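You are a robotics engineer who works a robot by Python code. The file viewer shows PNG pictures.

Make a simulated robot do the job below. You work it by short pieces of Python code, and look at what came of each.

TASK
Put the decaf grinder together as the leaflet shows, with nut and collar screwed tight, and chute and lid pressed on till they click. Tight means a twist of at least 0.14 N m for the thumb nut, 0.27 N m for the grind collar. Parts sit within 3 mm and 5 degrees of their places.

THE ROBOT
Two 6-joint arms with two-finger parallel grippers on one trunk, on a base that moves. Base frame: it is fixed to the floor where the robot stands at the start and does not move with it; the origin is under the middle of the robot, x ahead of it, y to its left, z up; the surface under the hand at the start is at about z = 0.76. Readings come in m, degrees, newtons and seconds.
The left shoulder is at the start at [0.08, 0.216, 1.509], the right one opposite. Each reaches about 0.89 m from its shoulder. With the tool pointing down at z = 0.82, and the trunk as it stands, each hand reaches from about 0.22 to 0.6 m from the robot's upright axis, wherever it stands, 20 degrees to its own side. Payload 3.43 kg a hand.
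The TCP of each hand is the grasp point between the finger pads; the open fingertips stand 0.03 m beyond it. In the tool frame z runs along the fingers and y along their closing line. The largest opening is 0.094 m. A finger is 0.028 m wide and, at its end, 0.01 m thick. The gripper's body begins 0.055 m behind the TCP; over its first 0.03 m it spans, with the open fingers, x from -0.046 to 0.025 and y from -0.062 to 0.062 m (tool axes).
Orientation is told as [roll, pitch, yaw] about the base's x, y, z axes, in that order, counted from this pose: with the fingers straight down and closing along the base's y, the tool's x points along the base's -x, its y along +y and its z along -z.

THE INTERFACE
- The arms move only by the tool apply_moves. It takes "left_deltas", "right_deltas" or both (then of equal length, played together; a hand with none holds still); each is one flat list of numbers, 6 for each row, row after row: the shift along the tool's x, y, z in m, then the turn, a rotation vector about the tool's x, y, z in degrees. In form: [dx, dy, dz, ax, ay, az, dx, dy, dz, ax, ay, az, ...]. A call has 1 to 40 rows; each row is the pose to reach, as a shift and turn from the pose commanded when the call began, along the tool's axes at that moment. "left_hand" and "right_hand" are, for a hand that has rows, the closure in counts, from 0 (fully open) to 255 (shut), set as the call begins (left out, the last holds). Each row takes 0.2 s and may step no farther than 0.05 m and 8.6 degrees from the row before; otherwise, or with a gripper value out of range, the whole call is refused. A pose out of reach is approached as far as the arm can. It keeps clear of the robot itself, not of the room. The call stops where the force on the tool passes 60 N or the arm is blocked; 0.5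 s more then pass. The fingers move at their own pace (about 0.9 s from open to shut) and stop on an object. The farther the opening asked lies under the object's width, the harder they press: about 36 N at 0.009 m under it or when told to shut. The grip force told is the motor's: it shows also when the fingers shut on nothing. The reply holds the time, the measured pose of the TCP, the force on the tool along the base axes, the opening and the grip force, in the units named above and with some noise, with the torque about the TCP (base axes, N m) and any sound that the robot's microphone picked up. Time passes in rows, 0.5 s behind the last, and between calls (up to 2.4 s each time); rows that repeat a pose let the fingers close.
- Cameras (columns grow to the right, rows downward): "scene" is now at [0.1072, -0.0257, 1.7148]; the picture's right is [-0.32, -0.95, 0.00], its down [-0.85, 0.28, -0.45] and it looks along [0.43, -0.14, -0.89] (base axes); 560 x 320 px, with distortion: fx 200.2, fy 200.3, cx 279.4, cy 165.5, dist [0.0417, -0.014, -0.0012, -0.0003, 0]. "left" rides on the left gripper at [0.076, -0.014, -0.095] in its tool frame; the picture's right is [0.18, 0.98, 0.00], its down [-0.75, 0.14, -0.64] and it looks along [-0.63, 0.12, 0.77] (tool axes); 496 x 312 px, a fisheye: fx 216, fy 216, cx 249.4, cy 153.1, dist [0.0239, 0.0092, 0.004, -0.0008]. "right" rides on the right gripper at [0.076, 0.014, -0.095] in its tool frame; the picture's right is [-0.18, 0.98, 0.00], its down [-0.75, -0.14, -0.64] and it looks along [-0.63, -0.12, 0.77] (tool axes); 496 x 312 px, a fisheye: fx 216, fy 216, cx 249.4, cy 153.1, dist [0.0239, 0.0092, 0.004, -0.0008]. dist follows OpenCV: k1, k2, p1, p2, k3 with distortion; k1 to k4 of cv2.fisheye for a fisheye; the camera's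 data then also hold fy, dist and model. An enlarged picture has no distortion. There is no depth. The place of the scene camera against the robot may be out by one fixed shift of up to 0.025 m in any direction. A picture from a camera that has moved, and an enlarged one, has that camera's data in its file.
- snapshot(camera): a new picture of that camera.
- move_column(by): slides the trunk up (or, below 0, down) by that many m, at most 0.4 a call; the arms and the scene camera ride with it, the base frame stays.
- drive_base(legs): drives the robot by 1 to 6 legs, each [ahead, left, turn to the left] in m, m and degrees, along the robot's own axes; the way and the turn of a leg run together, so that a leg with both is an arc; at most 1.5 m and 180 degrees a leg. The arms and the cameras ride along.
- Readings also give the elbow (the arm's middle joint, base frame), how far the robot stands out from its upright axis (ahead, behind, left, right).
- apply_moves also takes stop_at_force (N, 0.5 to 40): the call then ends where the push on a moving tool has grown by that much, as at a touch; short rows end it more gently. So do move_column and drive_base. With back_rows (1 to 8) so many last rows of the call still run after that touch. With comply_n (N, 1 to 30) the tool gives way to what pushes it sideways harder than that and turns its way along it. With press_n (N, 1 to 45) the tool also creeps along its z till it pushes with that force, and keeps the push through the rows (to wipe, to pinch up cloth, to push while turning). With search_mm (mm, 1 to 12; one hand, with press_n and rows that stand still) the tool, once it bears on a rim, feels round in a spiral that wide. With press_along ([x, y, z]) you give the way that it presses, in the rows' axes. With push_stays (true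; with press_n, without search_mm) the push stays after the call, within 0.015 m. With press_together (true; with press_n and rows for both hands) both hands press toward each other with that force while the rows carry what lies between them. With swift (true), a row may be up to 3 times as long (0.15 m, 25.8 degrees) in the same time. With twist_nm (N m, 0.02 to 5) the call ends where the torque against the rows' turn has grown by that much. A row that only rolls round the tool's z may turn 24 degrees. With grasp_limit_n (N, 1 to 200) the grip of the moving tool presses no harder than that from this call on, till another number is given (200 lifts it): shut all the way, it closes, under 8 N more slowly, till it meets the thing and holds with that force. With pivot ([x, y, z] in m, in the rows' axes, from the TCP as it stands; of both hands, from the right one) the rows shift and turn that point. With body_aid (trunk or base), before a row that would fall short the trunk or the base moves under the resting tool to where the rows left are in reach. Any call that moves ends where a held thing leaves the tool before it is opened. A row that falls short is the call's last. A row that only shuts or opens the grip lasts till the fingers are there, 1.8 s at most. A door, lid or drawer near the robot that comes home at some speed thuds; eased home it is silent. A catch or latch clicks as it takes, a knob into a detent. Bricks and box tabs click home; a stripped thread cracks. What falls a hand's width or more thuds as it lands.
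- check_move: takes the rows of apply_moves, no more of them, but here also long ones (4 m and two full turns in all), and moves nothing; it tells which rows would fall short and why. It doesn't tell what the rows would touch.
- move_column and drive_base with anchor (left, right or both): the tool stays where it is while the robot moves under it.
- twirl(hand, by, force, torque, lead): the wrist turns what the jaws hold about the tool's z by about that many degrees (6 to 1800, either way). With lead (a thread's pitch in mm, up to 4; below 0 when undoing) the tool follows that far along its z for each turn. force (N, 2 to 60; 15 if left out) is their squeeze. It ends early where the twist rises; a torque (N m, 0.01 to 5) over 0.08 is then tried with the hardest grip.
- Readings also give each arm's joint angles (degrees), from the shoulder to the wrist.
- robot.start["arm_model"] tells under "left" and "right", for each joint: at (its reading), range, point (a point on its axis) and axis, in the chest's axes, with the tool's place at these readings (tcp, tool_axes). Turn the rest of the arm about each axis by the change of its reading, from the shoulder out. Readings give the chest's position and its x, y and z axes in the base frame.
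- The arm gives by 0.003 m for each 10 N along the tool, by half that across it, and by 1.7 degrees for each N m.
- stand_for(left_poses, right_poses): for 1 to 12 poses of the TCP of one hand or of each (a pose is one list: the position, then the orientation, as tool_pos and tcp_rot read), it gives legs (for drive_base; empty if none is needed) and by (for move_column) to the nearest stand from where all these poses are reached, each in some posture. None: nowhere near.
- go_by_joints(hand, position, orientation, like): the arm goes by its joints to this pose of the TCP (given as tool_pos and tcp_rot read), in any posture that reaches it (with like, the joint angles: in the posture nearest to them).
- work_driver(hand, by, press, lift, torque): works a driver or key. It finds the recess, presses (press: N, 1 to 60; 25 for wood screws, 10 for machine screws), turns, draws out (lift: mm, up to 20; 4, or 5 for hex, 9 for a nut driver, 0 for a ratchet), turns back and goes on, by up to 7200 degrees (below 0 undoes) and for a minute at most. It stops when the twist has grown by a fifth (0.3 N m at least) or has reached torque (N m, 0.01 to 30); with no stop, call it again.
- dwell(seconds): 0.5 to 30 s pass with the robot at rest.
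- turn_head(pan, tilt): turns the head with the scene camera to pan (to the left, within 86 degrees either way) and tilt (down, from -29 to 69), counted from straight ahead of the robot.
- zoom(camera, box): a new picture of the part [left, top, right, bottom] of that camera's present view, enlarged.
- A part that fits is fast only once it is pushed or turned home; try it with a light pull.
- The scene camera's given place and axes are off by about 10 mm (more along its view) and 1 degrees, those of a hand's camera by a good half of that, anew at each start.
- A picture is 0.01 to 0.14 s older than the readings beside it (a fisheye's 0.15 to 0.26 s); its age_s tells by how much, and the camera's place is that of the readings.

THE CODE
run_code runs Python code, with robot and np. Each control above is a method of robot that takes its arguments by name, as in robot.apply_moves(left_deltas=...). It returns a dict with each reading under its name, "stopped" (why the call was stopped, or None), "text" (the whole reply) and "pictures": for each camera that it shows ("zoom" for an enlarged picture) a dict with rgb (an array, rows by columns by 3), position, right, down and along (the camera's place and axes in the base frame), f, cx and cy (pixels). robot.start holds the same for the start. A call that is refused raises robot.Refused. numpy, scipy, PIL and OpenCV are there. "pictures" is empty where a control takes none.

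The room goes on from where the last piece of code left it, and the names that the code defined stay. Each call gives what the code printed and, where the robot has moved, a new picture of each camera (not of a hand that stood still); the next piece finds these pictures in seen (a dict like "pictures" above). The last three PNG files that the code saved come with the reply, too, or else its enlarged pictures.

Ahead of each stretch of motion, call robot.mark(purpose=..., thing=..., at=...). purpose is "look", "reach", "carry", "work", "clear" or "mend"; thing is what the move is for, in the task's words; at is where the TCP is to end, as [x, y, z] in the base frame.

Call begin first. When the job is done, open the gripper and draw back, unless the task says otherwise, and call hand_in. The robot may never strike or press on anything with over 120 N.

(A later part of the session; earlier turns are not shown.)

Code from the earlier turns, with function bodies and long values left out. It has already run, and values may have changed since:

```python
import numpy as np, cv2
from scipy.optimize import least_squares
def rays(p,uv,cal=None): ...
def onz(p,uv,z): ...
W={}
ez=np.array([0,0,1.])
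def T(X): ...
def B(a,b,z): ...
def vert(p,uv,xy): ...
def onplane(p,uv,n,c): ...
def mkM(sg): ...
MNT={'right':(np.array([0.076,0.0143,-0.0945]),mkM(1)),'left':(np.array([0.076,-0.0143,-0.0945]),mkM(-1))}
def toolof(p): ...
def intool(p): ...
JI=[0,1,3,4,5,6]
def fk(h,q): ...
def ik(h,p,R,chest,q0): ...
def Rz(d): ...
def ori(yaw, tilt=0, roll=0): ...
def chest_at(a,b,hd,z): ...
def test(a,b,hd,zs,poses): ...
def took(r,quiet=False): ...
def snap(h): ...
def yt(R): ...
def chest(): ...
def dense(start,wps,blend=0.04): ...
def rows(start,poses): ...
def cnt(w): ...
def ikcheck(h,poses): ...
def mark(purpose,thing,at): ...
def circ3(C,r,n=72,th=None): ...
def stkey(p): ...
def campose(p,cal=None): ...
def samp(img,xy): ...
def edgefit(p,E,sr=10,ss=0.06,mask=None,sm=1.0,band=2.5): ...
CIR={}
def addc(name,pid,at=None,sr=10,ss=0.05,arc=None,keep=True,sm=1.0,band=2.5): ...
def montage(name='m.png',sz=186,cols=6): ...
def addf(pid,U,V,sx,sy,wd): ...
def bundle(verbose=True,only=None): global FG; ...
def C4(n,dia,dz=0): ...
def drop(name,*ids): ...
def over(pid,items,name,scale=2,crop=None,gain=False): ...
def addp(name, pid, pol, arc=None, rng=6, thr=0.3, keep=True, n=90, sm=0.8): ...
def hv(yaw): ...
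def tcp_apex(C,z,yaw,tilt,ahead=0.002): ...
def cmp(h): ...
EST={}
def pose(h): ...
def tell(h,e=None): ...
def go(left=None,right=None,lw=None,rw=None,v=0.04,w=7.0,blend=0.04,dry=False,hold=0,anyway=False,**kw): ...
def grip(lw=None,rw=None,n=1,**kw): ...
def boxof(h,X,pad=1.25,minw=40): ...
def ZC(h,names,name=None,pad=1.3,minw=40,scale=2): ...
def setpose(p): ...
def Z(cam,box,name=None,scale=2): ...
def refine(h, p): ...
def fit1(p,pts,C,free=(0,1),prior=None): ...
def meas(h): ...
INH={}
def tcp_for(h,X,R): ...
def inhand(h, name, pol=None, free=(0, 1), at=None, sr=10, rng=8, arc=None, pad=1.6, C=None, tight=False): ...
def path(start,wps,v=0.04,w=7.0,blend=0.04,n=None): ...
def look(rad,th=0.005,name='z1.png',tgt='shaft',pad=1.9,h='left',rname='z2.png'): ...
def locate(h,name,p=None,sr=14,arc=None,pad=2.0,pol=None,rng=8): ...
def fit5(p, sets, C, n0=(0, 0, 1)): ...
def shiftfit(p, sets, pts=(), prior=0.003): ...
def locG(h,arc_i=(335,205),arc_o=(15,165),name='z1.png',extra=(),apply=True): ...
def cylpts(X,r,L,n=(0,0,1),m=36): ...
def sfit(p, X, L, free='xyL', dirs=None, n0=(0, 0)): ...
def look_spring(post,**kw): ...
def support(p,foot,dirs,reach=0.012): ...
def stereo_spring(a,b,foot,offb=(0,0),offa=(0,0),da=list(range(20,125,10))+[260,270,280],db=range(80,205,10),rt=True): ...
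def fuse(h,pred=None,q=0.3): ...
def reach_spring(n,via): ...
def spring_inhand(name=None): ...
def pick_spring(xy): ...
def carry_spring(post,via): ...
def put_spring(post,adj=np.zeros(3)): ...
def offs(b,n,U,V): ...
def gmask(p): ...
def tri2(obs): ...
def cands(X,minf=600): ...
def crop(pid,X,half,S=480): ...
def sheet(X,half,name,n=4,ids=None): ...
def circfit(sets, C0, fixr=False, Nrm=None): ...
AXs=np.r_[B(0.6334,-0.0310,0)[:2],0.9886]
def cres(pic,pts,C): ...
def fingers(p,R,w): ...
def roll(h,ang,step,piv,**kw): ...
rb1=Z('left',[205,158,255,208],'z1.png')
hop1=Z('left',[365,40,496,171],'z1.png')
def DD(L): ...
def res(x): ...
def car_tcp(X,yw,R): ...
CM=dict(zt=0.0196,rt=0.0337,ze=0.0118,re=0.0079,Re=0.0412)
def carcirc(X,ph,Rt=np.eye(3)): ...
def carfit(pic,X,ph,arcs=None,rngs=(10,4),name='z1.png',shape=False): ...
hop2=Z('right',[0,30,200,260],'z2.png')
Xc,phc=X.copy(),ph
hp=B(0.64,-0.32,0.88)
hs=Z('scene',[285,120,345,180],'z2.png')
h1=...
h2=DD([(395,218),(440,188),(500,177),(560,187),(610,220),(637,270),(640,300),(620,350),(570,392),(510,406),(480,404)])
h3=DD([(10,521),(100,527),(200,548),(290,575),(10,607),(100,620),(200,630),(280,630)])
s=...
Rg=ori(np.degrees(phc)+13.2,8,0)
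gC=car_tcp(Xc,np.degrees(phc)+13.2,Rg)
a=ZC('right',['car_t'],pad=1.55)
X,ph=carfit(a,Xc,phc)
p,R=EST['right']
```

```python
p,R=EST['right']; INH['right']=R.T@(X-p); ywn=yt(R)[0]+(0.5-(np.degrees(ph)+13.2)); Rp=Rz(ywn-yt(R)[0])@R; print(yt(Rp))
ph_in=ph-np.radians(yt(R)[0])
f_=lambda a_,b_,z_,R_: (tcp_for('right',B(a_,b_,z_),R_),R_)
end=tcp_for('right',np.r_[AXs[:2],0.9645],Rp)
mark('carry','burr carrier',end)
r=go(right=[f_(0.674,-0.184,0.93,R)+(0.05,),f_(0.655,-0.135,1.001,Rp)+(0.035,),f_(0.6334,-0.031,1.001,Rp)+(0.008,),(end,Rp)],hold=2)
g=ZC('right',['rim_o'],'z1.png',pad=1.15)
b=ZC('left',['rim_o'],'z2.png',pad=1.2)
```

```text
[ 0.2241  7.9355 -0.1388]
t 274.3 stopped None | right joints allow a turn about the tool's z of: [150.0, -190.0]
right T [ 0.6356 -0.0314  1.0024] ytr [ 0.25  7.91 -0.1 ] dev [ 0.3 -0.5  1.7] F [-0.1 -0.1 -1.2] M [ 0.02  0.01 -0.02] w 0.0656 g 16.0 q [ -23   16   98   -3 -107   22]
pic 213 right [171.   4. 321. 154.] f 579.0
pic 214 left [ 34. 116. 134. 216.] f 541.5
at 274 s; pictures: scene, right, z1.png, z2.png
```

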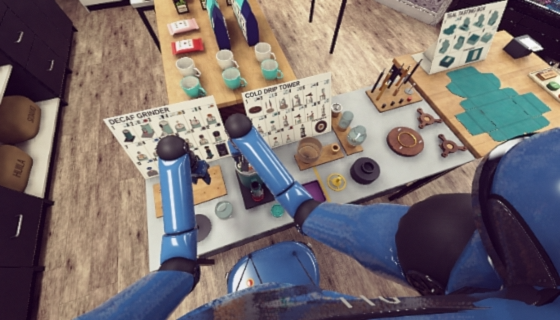

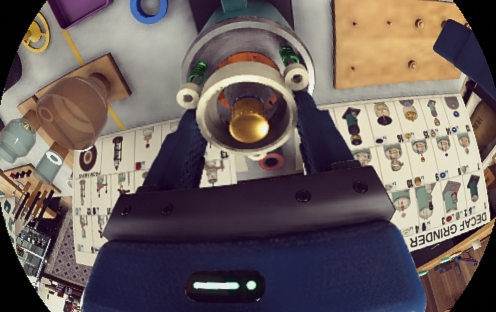

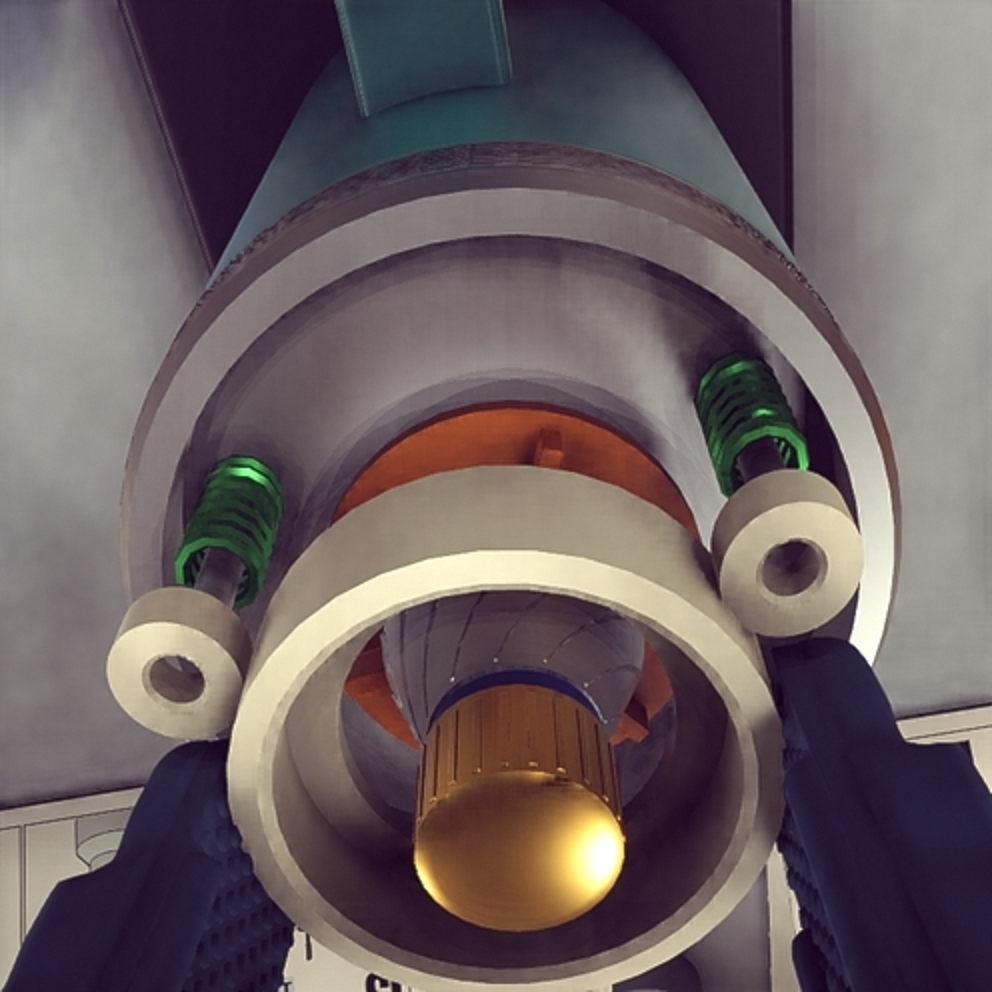

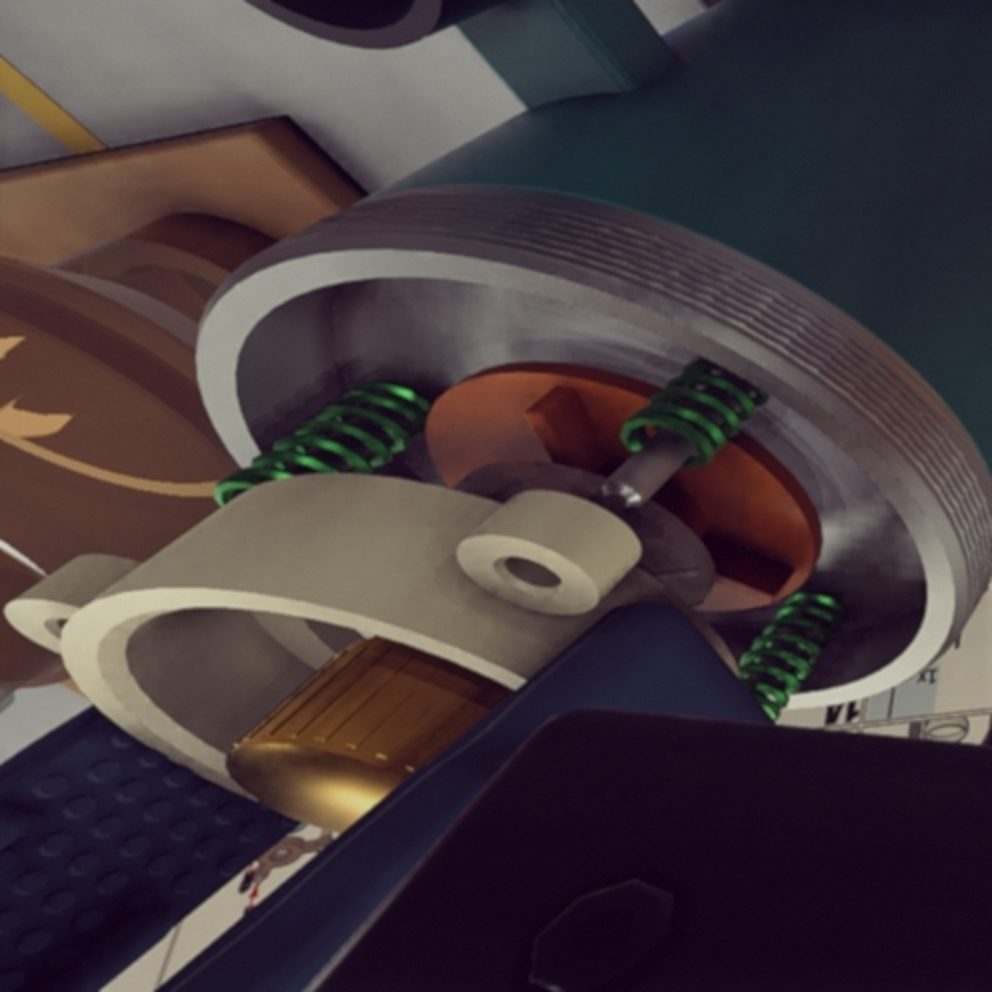

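```python
g=locG('right',arc_i=(75,260),arc_o=(85,235),name='z1.png')
p,R=EST['right']; X0=p+R@INH['right']
CIR['car_t']=np.r_[X0+CM['zt']*ez,CM['rt']]; a=ZC('right',['car_t'],pad=1.55)
X,ph=carfit(a,X0,ph_in+np.radians(yt(R)[0]),arcs=[(90,240),'no',None,None],name=None)
CIR['tmp']=np.r_[AXs[:2],0.9912,0.0123]; pts=addc('tmp',a['id'],sr=14,ss=0.03,keep=False); cn,e=fit1(a,pts,CIR['tmp'],(0,1,2)); print('nut',T(cn[:3]),e)
posts=[circ3(W[n]-[0,0,z],0.0025) for n in('postL','postR','postB') for z in(0.002,0.010)]
over(a['id'],[circ3(C_,C_[3]) for C_ in carcirc(X,ph)]+[np.vstack(posts),circ3(cn,0.0123)],'z1.png')
over(b['id'],[circ3(C_,C_[3]) for C_ in carcirc(X,ph)]+[np.vstack(posts),circ3(cn,0.0123),circ3(CIR['rim_i'],CIR['rim_i'][3])],'z2.png')
```

```text
pic 215 right [173.   6. 319. 152.] f 598.3
hand is off by [ 0.22 -0.99  0.33] rms 0.52 [25, 18]
part [ 0.6337 -0.0321  0.9655] axis [ 0.6334 -0.0311  0.9886]
pic 216 right [168.  37. 323. 192.] f 601.3
carrier [ 0.6338 -0.0321  0.9655] ear dir 0.56 n [28, 0, 40, 42] med 0.02
nut [ 0.6342 -0.0311  0.9925] 0.12524298182058083
at 274 s; pictures: z1.png, z2.png
```

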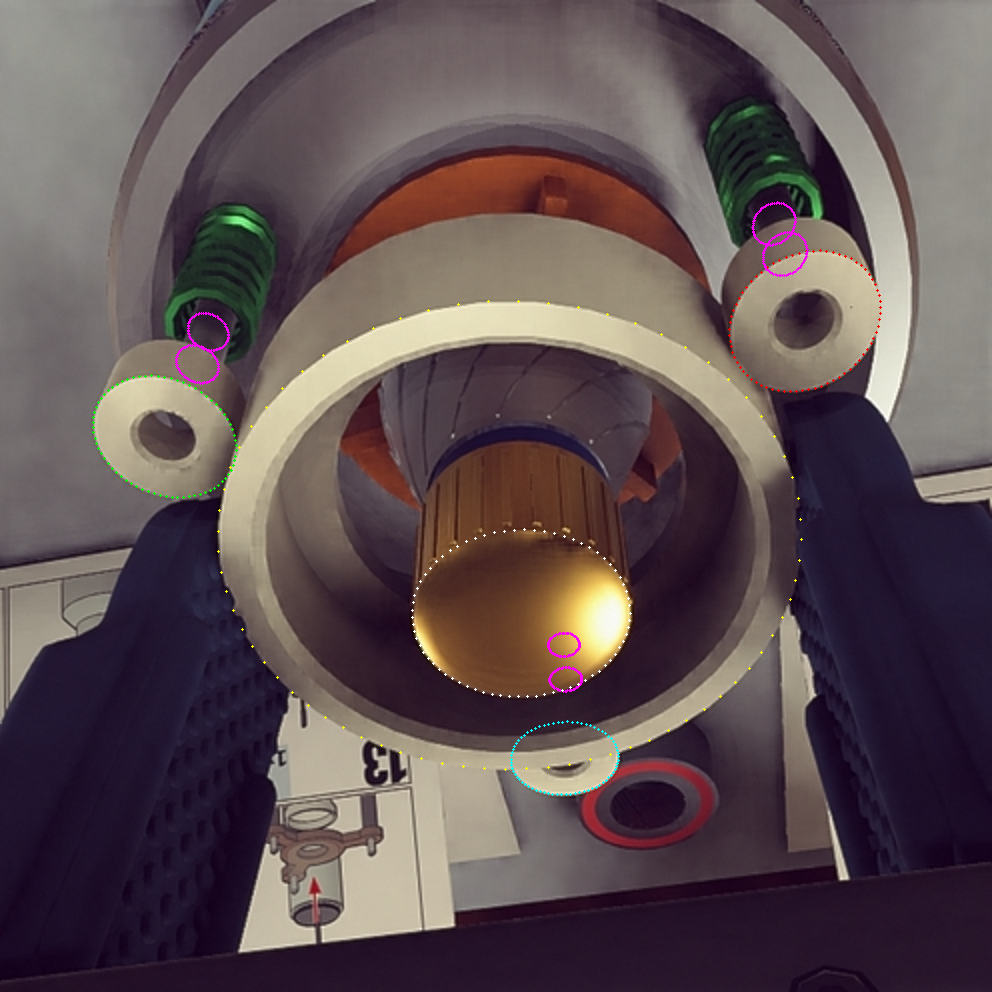

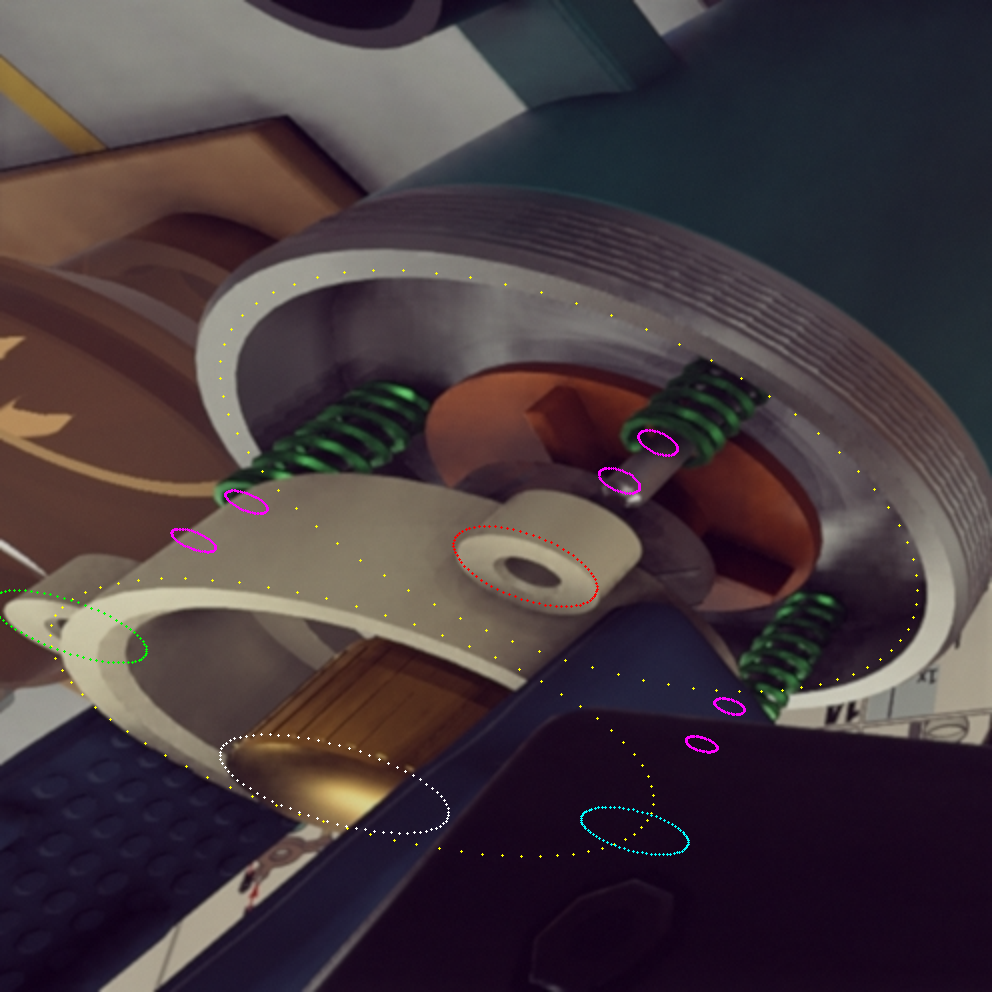

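```python
gap3=Z('right',[215,135,325,215],'z3.png')
p,R=EST['right']; INH['right']=R.T@(X-p)
d=B(0.0004,0.0010,0)-B(0,0,0); p1=p+d-0.002*ez; end=p+d+(0.9487-X[2])*ez
mark('carry','burr carrier',end)
r=go(right=[(p1,R,0.0),(end,R)],v=0.004,stop_at_force=3)
p,R=EST['right']; print('bottom',T(p+R@INH['right']))
g=ZC('right',['rim_o'],'z1.png',pad=1.15)
b=ZC('left',['rim_o'],'z2.png',pad=1.2)
```

```text
t 276.4 stopped stopped in row 7 (right hand): the force on the tool changed by as much as was asked; the commanded pose now lies on the row's line, as far along as the tool got | right joints allow a turn about the tool's z of: [150.0, -190.0] ; stopped in row 7 (right hand): the force on the tool changed by as much as was asked; the commanded pose now lies on the row's line, as far along as the tool got
right T [ 0.6372 -0.0309  0.9876] ytr [ 0.33  7.86 -0.09] dev None F [ 1.5 -0.4  1.8] M [-0.04  0.01 -0.01] w 0.0656 g 16.2 q [ -23   15   96   -3 -104   22]
bottom [ 0.6351 -0.0307  0.9504]
pic 218 right [164.   5. 326. 168.] f 535.1
pic 219 left [ 34. 116. 134. 216.] f 541.5
at 276 s; pictures: scene, right, z3.png, z1.png, z2.png
```

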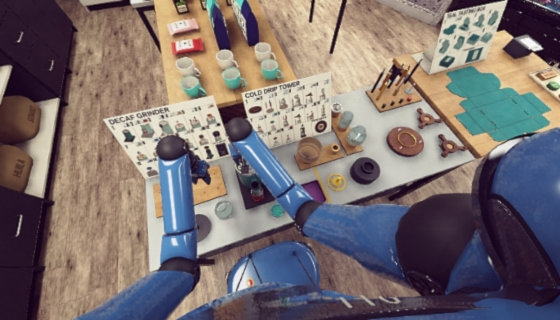

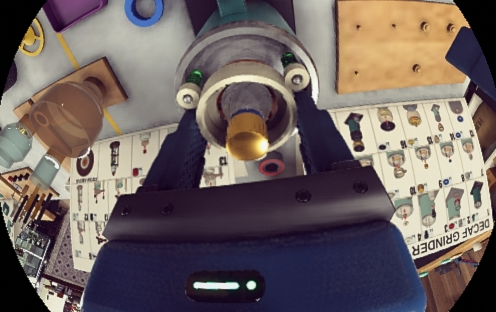

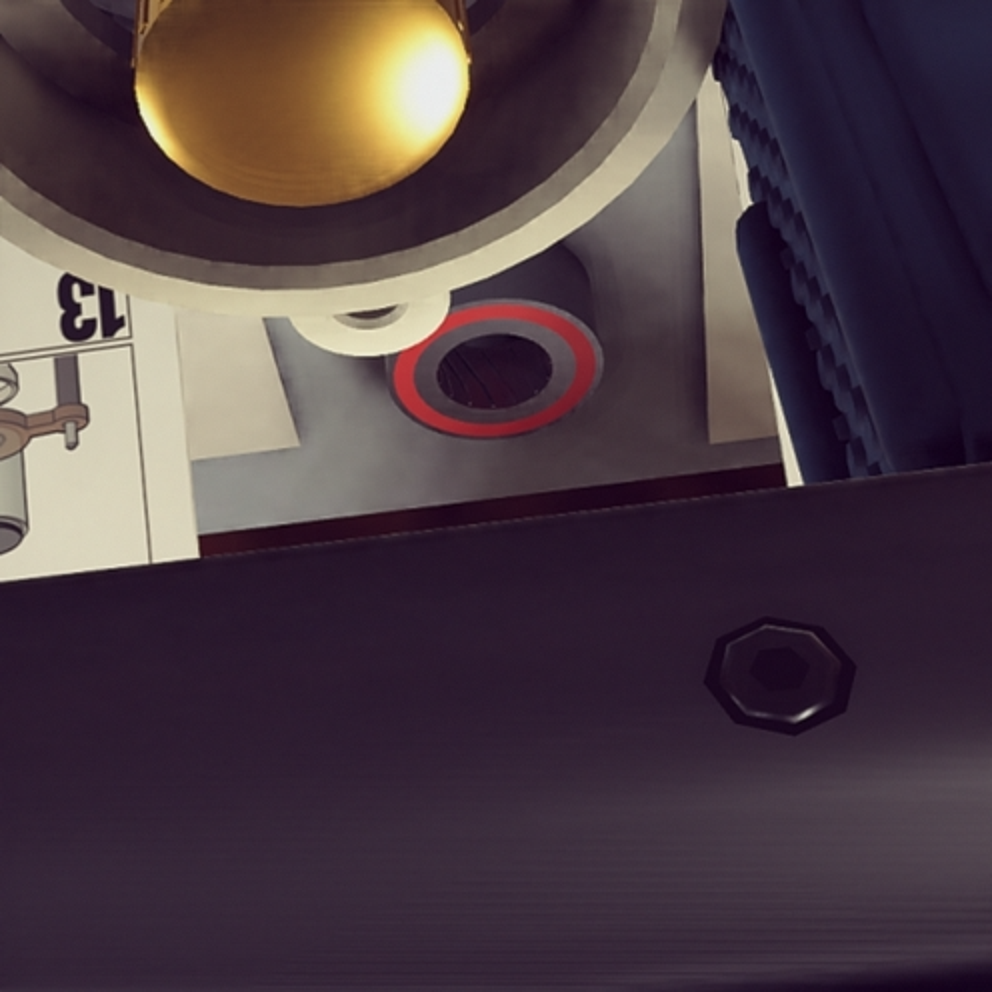

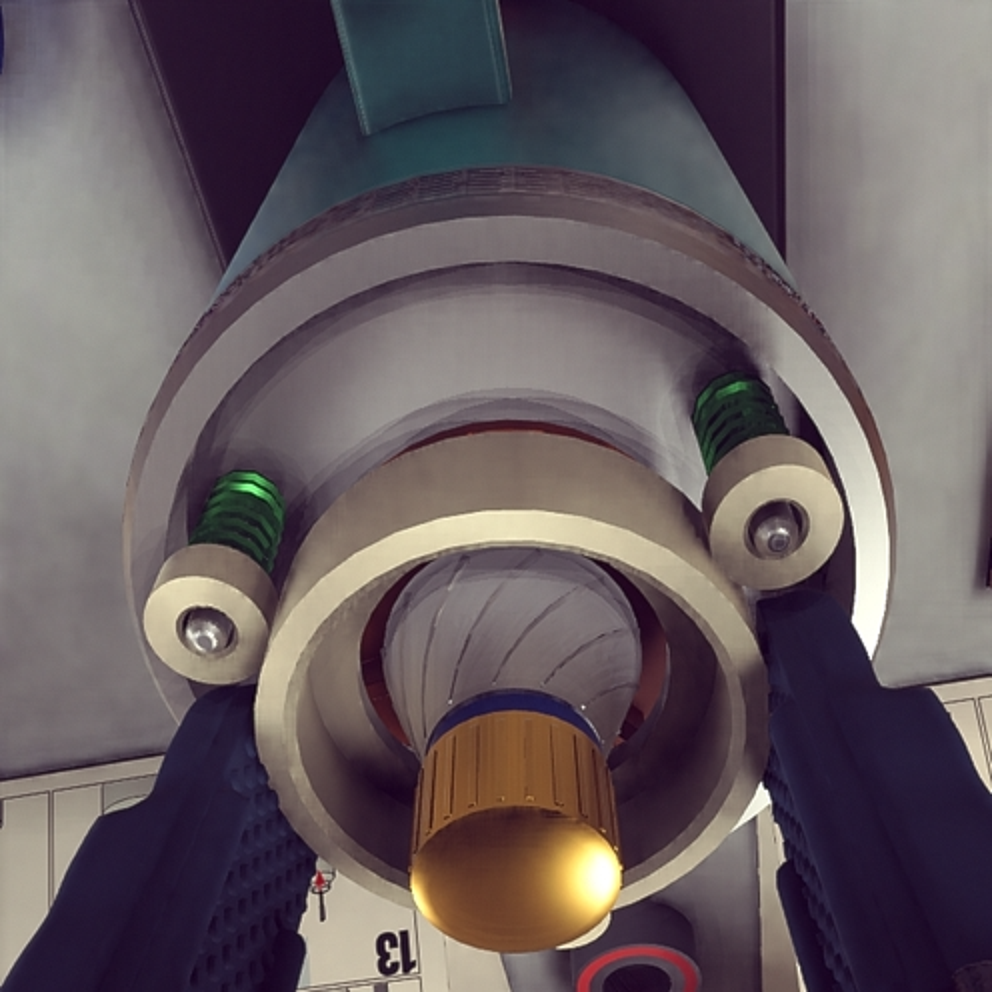

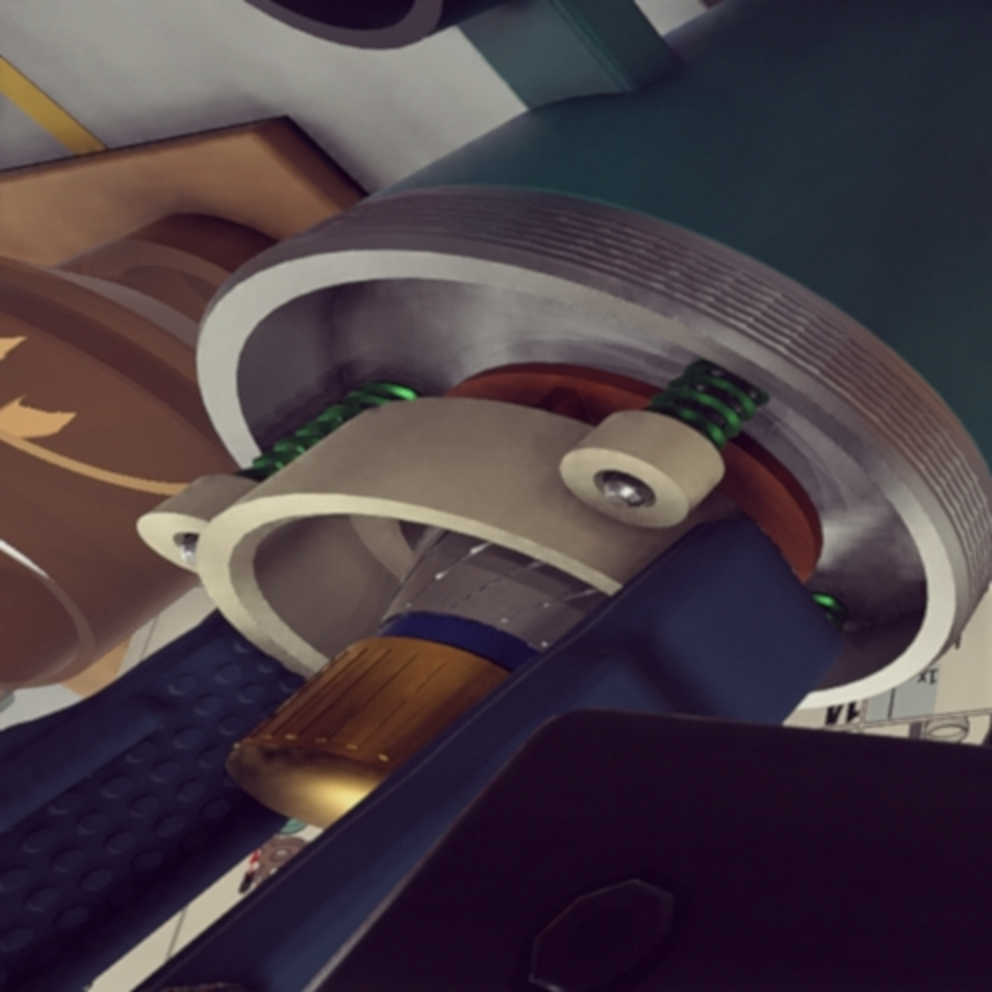

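```python
mark('clear','burr carrier',EST['right'][0])
grip(rw=0.078,n=1,grasp_limit_n=200)
for nm,u in [('Rflap back',(300,447)),('Rflap',(263,318)),('Lflap back',(710,443)),('Lflap',(697,100)),('table back',(400,512))]:
    print(nm,T(np.ravel(onz(gap3,DD([u]),0.76))))
ro=DD([(388,375),(400,345),(450,310),(500,299),(555,305),(595,330),(604,358),(590,392),(545,425),(490,438),(435,433),(400,408)])
C,e=circfit([(gap3,ro)],CIR['ring_t'],fixr=True); print('ring free z',T(C[:3]),e)
s=least_squares(lambda x:cres(gap3,ro,np.r_[x[:2],0.785,x[2]]),np.r_[CIR['ring_t'][:2],0.028],x_scale=1e-3); print(T(np.r_[s.x[:2],0.785]),s.x[2])
for nm,u in [('Lflap back',(870,812)),('Lflap',(985,290))]: print('rb1',nm,T(np.ravel(onz(rb1,DD([u]),0.76))))
def onleaf(pic,u,a0):
    o,d=rays(pic,DD([u])); o=T(np.ravel(o)); d=T(np.ravel(d)); t=(a0+0.47*(o[2]-0.76)-o[0])/(d[0]-0.47*d[2]); return o+t*d
for u in [(176,312),(200,557)]: print('R panel',onleaf(gap3,u,0.777))
for u in [(735,150),(788,485)]: print('L panel',onleaf(gap3,u,0.798))
sc1=Z('scene',[200,85,270,135],'z1.png')
g=ZC('right',['rim_o'],'z2.png',pad=1.3)
```

```text
t 277.1 stopped None | right joints allow a turn about the tool's z of: [150.0, -190.0]
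right T [ 0.637  -0.0309  0.9876] ytr [ 0.32  7.89 -0.1 ] dev [-2.5  0.1 -0.8] F [ 0.5  0.1 -0.8] M [-0.01 -0.02  0.01] w 0.0776 g 0.0 q [ -23   15   96   -3 -104   22]
Rflap back [ 0.9681 -0.0879  0.76  ]
Rflap [ 0.9105 -0.0877  0.76  ]
Lflap back [0.9898 0.0312 0.76  ]
Lflap [0.8536 0.0303 0.76  ]
table back [ 1.0059 -0.0634  0.76  ]
ring free z [ 0.9152 -0.0269  0.7852] 0.9284119211684992
[ 0.9154 -0.027   0.785 ] 0.028026807391487954
rb1 Lflap back [0.9883 0.0442 0.76  ]
rb1 Lflap [0.8827 0.0383 0.76  ]
R panel [ 0.8158 -0.0874  0.8426]
R panel [ 0.8374 -0.086   0.8884]
L panel [0.8222 0.0307 0.8115]
L panel [0.8528 0.0297 0.8765]
pic 221 right [154.   0. 337. 181.] f 460.9
at 277 s; pictures: scene, right, z1.png, z2.png
```

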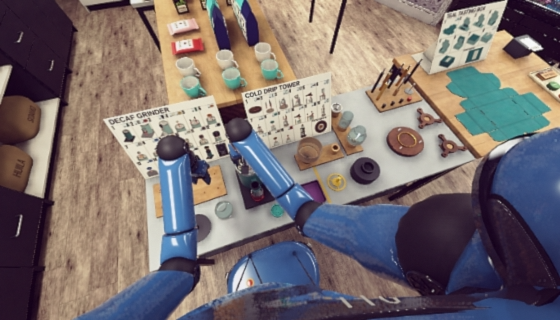

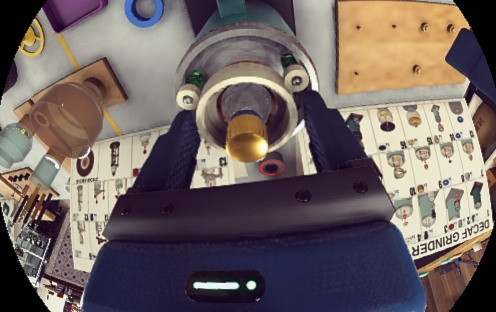

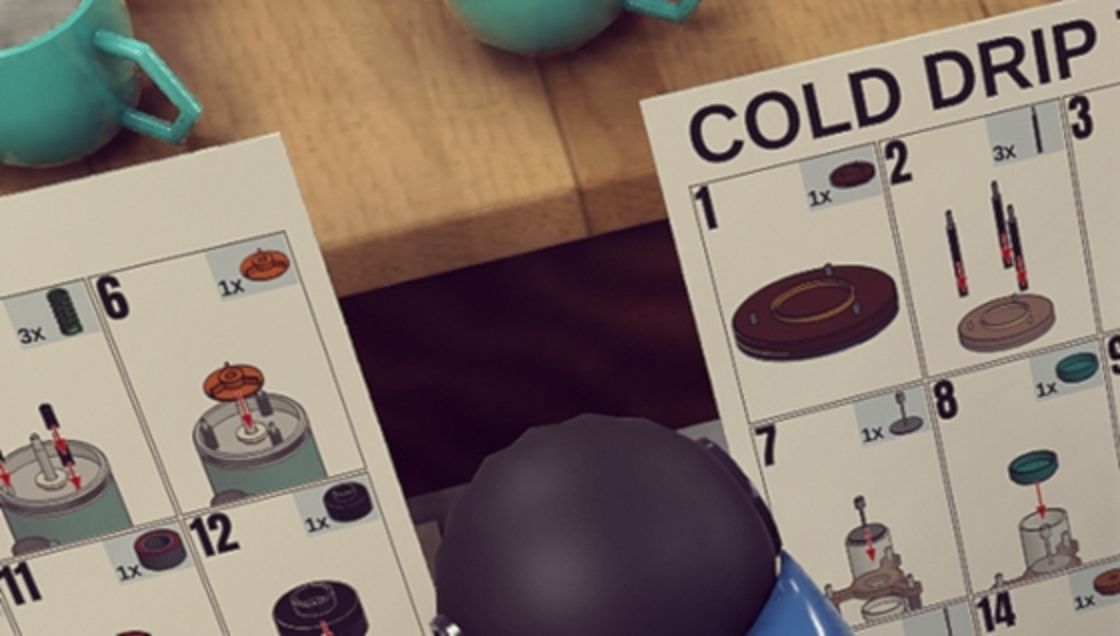

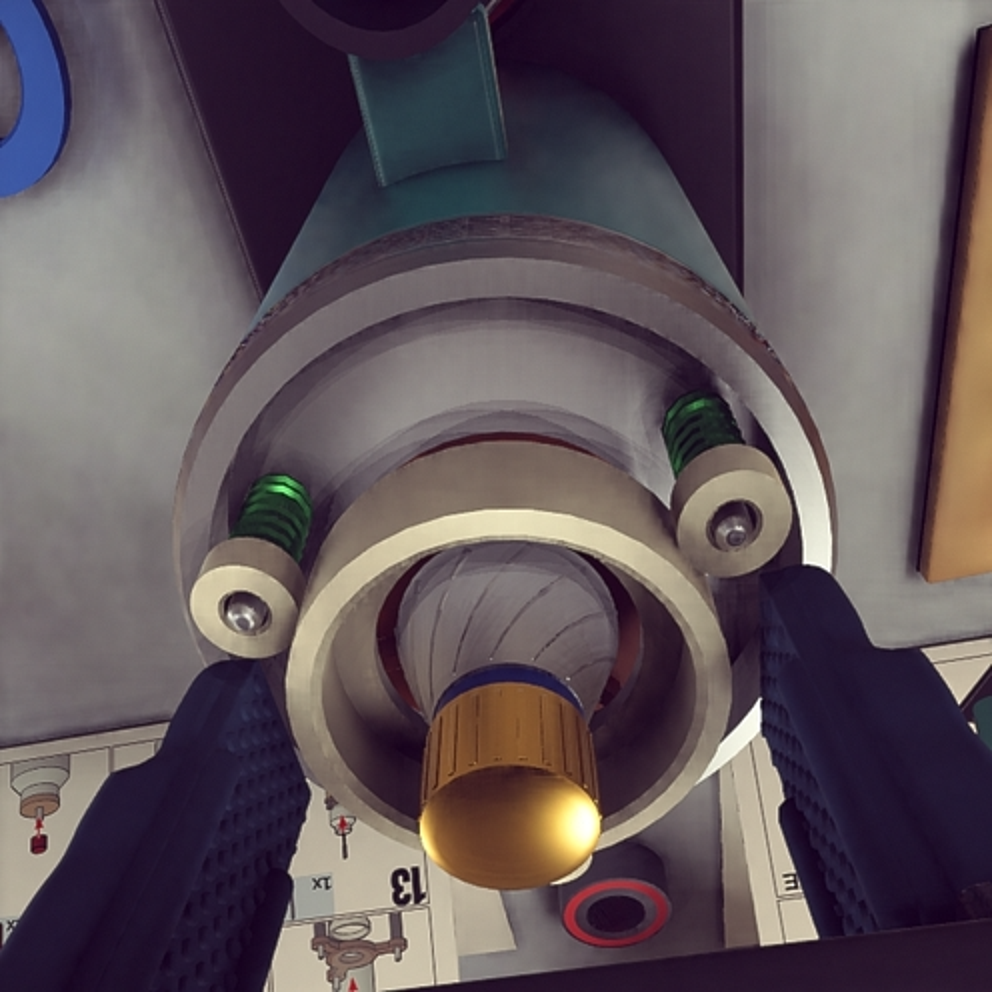

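```python
q_=intool(hop2); q_.pop('id',None)
m,M=MNT['right']
def toolray(pic,u):
    o,d=rays(pic,DD([u])); o=np.ravel(o); d=np.ravel(d); p0,R0_=toolof({**pic,'position':campose(pic)[0]}) if False else (None,None); return o,d
pH,RH=B(0.6756,-0.1878,0.8366),ori(-6.18,7.95,-0.09)
for u in [(220,775),(793,770),(310,615),(675,580),(305,605),(680,572),(340,545),(650,500),(270,915),(695,915),(315,795),(660,800)]:
    o,d=toolray(hop2,u); o=RH.T@(o-pH); d=RH.T@d
    print(u,[ (o+d*(x-o[0])/d[0]).round(4).tolist() for x in (0.025,0.015)])
sc2=Z('scene',[215,105,275,175],'z1.png')
lf=Z('left',[0,150,120,290],'z2.png')
```

```text
(220, 775) [[0.025, -0.0401, -0.105], [0.015, -0.051, -0.105]]
(793, 770) [[0.025, 0.0442, -0.104], [0.015, 0.0498, -0.1038]]
(310, 615) [[0.025, -0.0416, -0.0791], [0.015, -0.0529, -0.074]]
(675, 580) [[0.025, 0.0448, -0.078], [0.015, 0.0505, -0.0727]]
(305, 605) [[0.025, -0.0451, -0.0763], [0.015, -0.057, -0.0707]]
(680, 572) [[0.025, 0.0467, -0.0763], [0.015, 0.0528, -0.0707]]
(340, 545) [[0.025, -0.0466, -0.0562], [0.015, -0.0589, -0.0466]]
(650, 500) [[0.025, 0.0516, -0.0532], [0.015, 0.0587, -0.0431]]
(270, 915) [[0.025, -0.0211, -0.1156], [0.015, -0.0284, -0.1177]]
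(695, 915) [[0.025, 0.0271, -0.1136], [0.015, 0.0294, -0.1153]]
(315, 795) [[0.025, -0.0211, -0.1068], [0.015, -0.0284, -0.1071]]
(660, 800) [[0.025, 0.0274, -0.1065], [0.015, 0.0297, -0.1068]]
at 277 s; pictures: z1.png, z2.png
```

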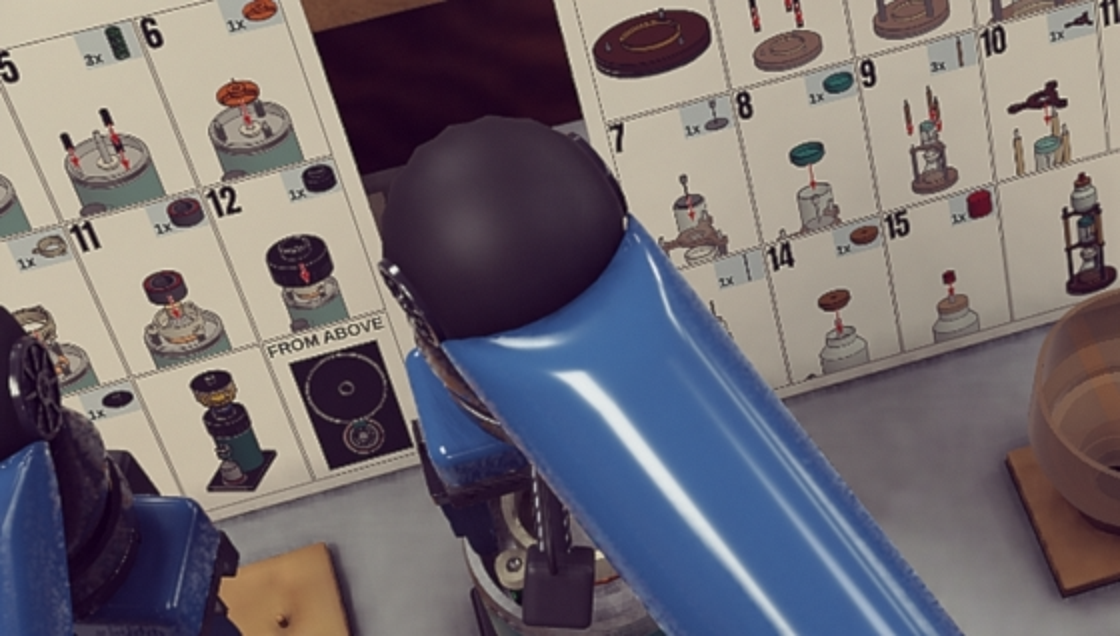

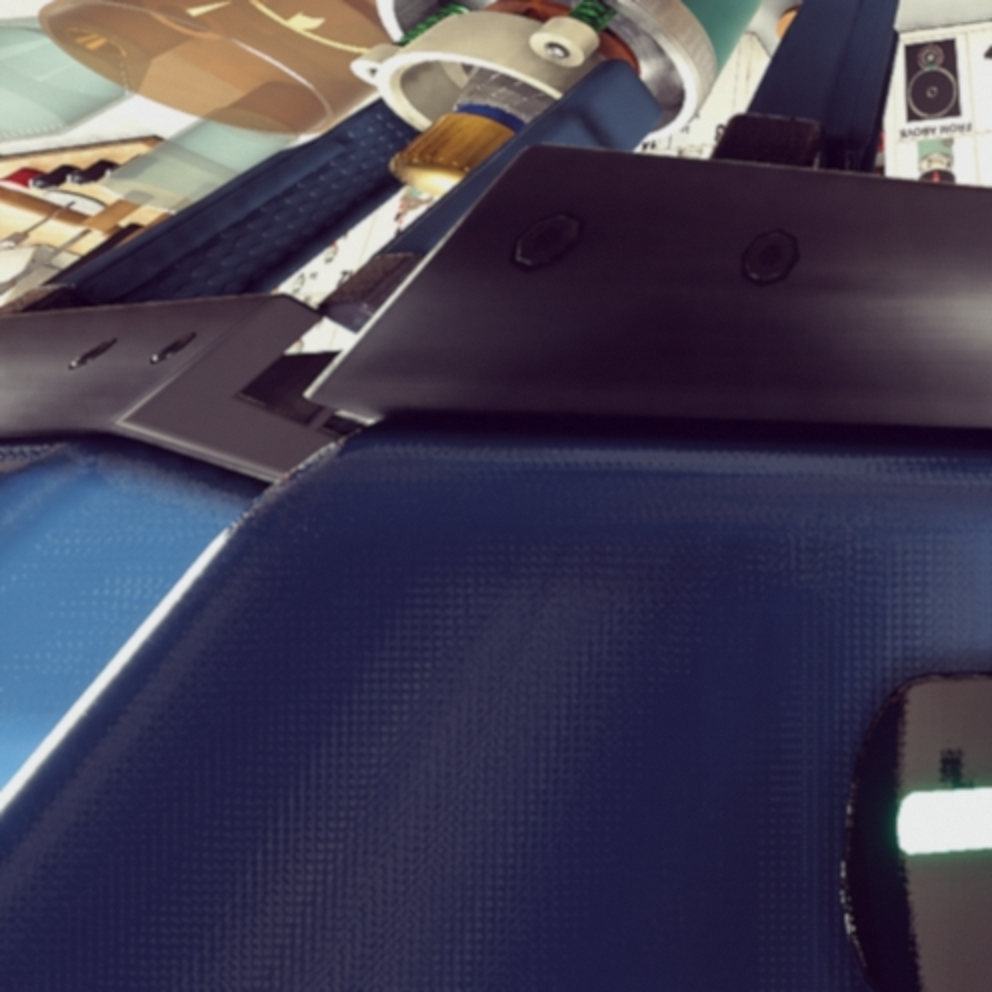

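```python
ring=B(0.9153,-0.027,0.785)
def ring_tcp(R,X=ring,xo=0.006,dz=0.011):
    # contact line meets the finger's tip edge at tool x=xo, dz under the ring's top
    return X-dz*ez-xo*R[:,0]-0.03*R[:,2]
def segd(P,A,Bq):
    d=Bq-A; t=np.clip((P-A)@d/(d@d),0,1); return np.linalg.norm(P-(A+t[:,None]*d),axis=1)
OB=np.vstack([circ3(np.r_[AXs[:2],0.992],0.0125),circ3(np.r_[AXs[:2],0.970],0.034),circ3(np.r_[AXs[:2],0.963],0.049),circ3(np.r_[AXs[:2],0.943],0.056),circ3(B(0.523,0.126,0.85),0.02),circ3(CIR['hop_t'][:3],0.057)])
def armclear(h,q,ch,OB=OB):
    _,_,P=fk(h,q); P=ch[0]+P@ch[1].T
    return min((segd(OB,P[2],P[3])-0.06).min(),(segd(OB,P[3],P[4])-0.055).min(),(segd(OB,P[4],P[5])-0.045).min()),P
qL=np.array([0,50,0,40,0,-70,0.])
ext={0:0.256,-10:0.272,-15:0.279,-20:0.287,-25:0.296,-30:0.31,-35:0.324}
res_=[]
for hd in (0,-15,-20,-25,-30):
  for bb in (0.009,-0.04,-0.09):
    a_=min(0.122 if hd else 0.15,0.405-ext[hd])
    for tl in (20,30,40):
        best=None
        for z in np.arange(1.45,1.15,-0.02):
            ch=chest_at(a_,bb,hd,z); R=ori(0,tl,0); q,e=ik('left',ring_tcp(R),R,ch,qL)
            if e<0.5 and q[3]>22:
                c_,P=armclear('left',q,ch); best=(round(z,2),round(c_,3),q[JI].round().tolist()); break
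        print(hd,round(a_,3),bb,tl,best)
```

```text
0 0.149 0.009 20 (np.float64(1.15), np.float64(-0.007), [-22.0, 65.0, 26.0, -8.0, -72.0, 24.0])
0 0.149 0.009 30 (np.float64(1.23), np.float64(-0.007), [-24.0, 54.0, 31.0, -14.0, -58.0, 28.0])
0 0.149 0.009 40 (np.float64(1.27), np.float64(-0.026), [-25.0, 47.0, 33.0, -23.0, -45.0, 36.0])
0 0.149 -0.04 20 (np.float64(1.21), np.float64(-0.0), [-18.0, 59.0, 26.0, -7.0, -67.0, 20.0])
0 0.149 -0.04 30 (np.float64(1.27), np.float64(-0.004), [-19.0, 50.0, 32.0, -12.0, -54.0, 24.0])
0 0.149 -0.04 40 (np.float64(1.31), np.float64(-0.021), [-21.0, 45.0, 30.0, -21.0, -38.0, 33.0])
0 0.149 -0.09 20 (np.float64(1.25), np.float64(0.001), [-14.0, 56.0, 25.0, -5.0, -62.0, 16.0])
0 0.149 -0.09 30 (np.float64(1.31), np.float64(0.002), [-15.0, 49.0, 26.0, -10.0, -46.0, 20.0])
0 0.149 -0.09 40 (np.float64(1.33), np.float64(-0.023), [-16.0, 41.0, 33.0, -17.0, -36.0, 26.0])
-15 0.122 0.009 20 (np.float64(1.25), np.float64(0.01), [-6.0, 54.0, 30.0, -8.0, -65.0, 23.0])
-15 0.122 0.009 30 (np.float64(1.31), np.float64(0.01), [-7.0, 48.0, 28.0, -15.0, -49.0, 29.0])
-15 0.122 0.009 40 (np.float64(1.33), np.float64(-0.018), [-9.0, 41.0, 33.0, -24.0, -39.0, 38.0])
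-15 0.122 -0.04 20 (np.float64(1.29), np.float64(0.014), [-2.0, 51.0, 28.0, -6.0, -60.0, 19.0])
-15 0.122 -0.04 30 (np.float64(1.33), np.float64(0.006), [-3.0, 43.0, 33.0, -12.0, -48.0, 23.0])
-15 0.122 -0.04 40 (np.float64(1.35), np.float64(-0.02), [-4.0, 37.0, 36.0, -20.0, -37.0, 31.0])
-15 0.122 -0.09 20 (np.float64(1.31), np.float64(0.005), [3.0, 48.0, 30.0, -5.0, -59.0, 14.0])
-15 0.122 -0.09 30 (np.float64(1.35), np.float64(-0.001), [2.0, 41.0, 33.0, -9.0, -45.0, 17.0])
-15 0.122 -0.09 40 (np.float64(1.37), np.float64(-0.019), [1.0, 36.0, 35.0, -16.0, -33.0, 24.0])
-20 0.118 0.009 20 (np.float64(1.29), np.float64(0.025), [-0.0, 52.0, 27.0, -8.0, -60.0, 23.0])
-20 0.118 0.009 30 (np.float64(1.33), np.float64(0.01), [-2.0, 44.0, 32.0, -14.0, -48.0, 28.0])
-20 0.118 0.009 40 (np.float64(1.35), np.float64(-0.017), [-3.0, 38.0, 35.0, -24.0, -37.0, 38.0])
-20 0.118 -0.04 20 (np.float64(1.31), np.float64(0.011), [4.0, 47.0, 32.0, -6.0, -60.0, 18.0])
-20 0.118 -0.04 30 (np.float64(1.35), np.float64(0.006), [3.0, 40.0, 35.0, -11.0, -47.0, 23.0])
-20 0.118 -0.04 40 (np.float64(1.37), np.float64(-0.018), [2.0, 35.0, 36.0, -21.0, -34.0, 31.0])
-20 0.118 -0.09 20 (np.float64(1.33), np.float64(0.005), [9.0, 45.0, 33.0, -4.0, -58.0, 13.0])
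-20 0.118 -0.09 30 (np.float64(1.37), np.float64(0.001), [8.0, 39.0, 34.0, -9.0, -43.0, 17.0])
-20 0.118 -0.09 40 (np.float64(1.39), np.float64(-0.018), [7.0, 34.0, 34.0, -16.0, -30.0, 24.0])
-25 0.109 0.009 20 (np.float64(1.31), np.float64(0.026), [6.0, 50.0, 27.0, -8.0, -58.0, 22.0])
-25 0.109 0.009 30 (np.float64(1.35), np.float64(0.015), [5.0, 43.0, 30.0, -14.0, -45.0, 28.0])
-25 0.109 0.009 40 (np.float64(1.37), np.float64(-0.012), [3.0, 38.0, 31.0, -25.0, -34.0, 39.0])
-25 0.109 -0.04 20 (np.float64(1.33), np.float64(0.015), [10.0, 46.0, 31.0, -6.0, -58.0, 17.0])
-25 0.109 -0.04 30 (np.float64(1.37), np.float64(0.01), [9.0, 40.0, 31.0, -11.0, -43.0, 22.0])
-25 0.109 -0.04 40 (np.float64(1.39), np.float64(-0.012), [8.0, 36.0, 31.0, -22.0, -30.0, 32.0])
-25 0.109 -0.09 20 (np.float64(1.35), np.float64(0.014), [15.0, 45.0, 30.0, -4.0, -55.0, 12.0])
-25 0.109 -0.09 30 (np.float64(1.39), np.float64(0.01), [14.0, 40.0, 28.0, -8.0, -39.0, 16.0])
-25 0.109 -0.09 40 (np.float64(1.41), np.float64(-0.011), [14.0, 36.0, 27.0, -18.0, -24.0, 25.0])
-30 0.095 0.009 20 (np.float64(1.31), np.float64(0.018), [12.0, 48.0, 32.0, -7.0, -60.0, 20.0])
-30 0.095 0.009 30 (np.float64(1.35), np.float64(0.01), [11.0, 41.0, 34.0, -13.0, -47.0, 26.0])
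-30 0.095 0.009 40 (np.float64(1.37), np.float64(-0.016), [10.0, 36.0, 35.0, -23.0, -35.0, 35.0])
-30 0.095 -0.04 20 (np.float64(1.33), np.float64(0.009), [17.0, 45.0, 33.0, -5.0, -59.0, 15.0])
-30 0.095 -0.04 30 (np.float64(1.37), np.float64(0.005), [16.0, 39.0, 34.0, -10.0, -44.0, 20.0])
-30 0.095 -0.04 40 (np.float64(1.39), np.float64(-0.014), [15.0, 34.0, 34.0, -19.0, -30.0, 28.0])
-30 0.095 -0.09 20 (np.float64(1.35), np.float64(0.009), [22.0, 44.0, 31.0, -3.0, -55.0, 10.0])
-30 0.095 -0.09 30 (np.float64(1.39), np.float64(0.007), [21.0, 39.0, 30.0, -7.0, -39.0, 13.0])
-30 0.095 -0.09 40 (np.float64(1.41), np.float64(-0.014), [20.0, 35.0, 29.0, -15.0, -24.0, 21.0])
at 277 s; pictures: none, as the robot has not moved
```

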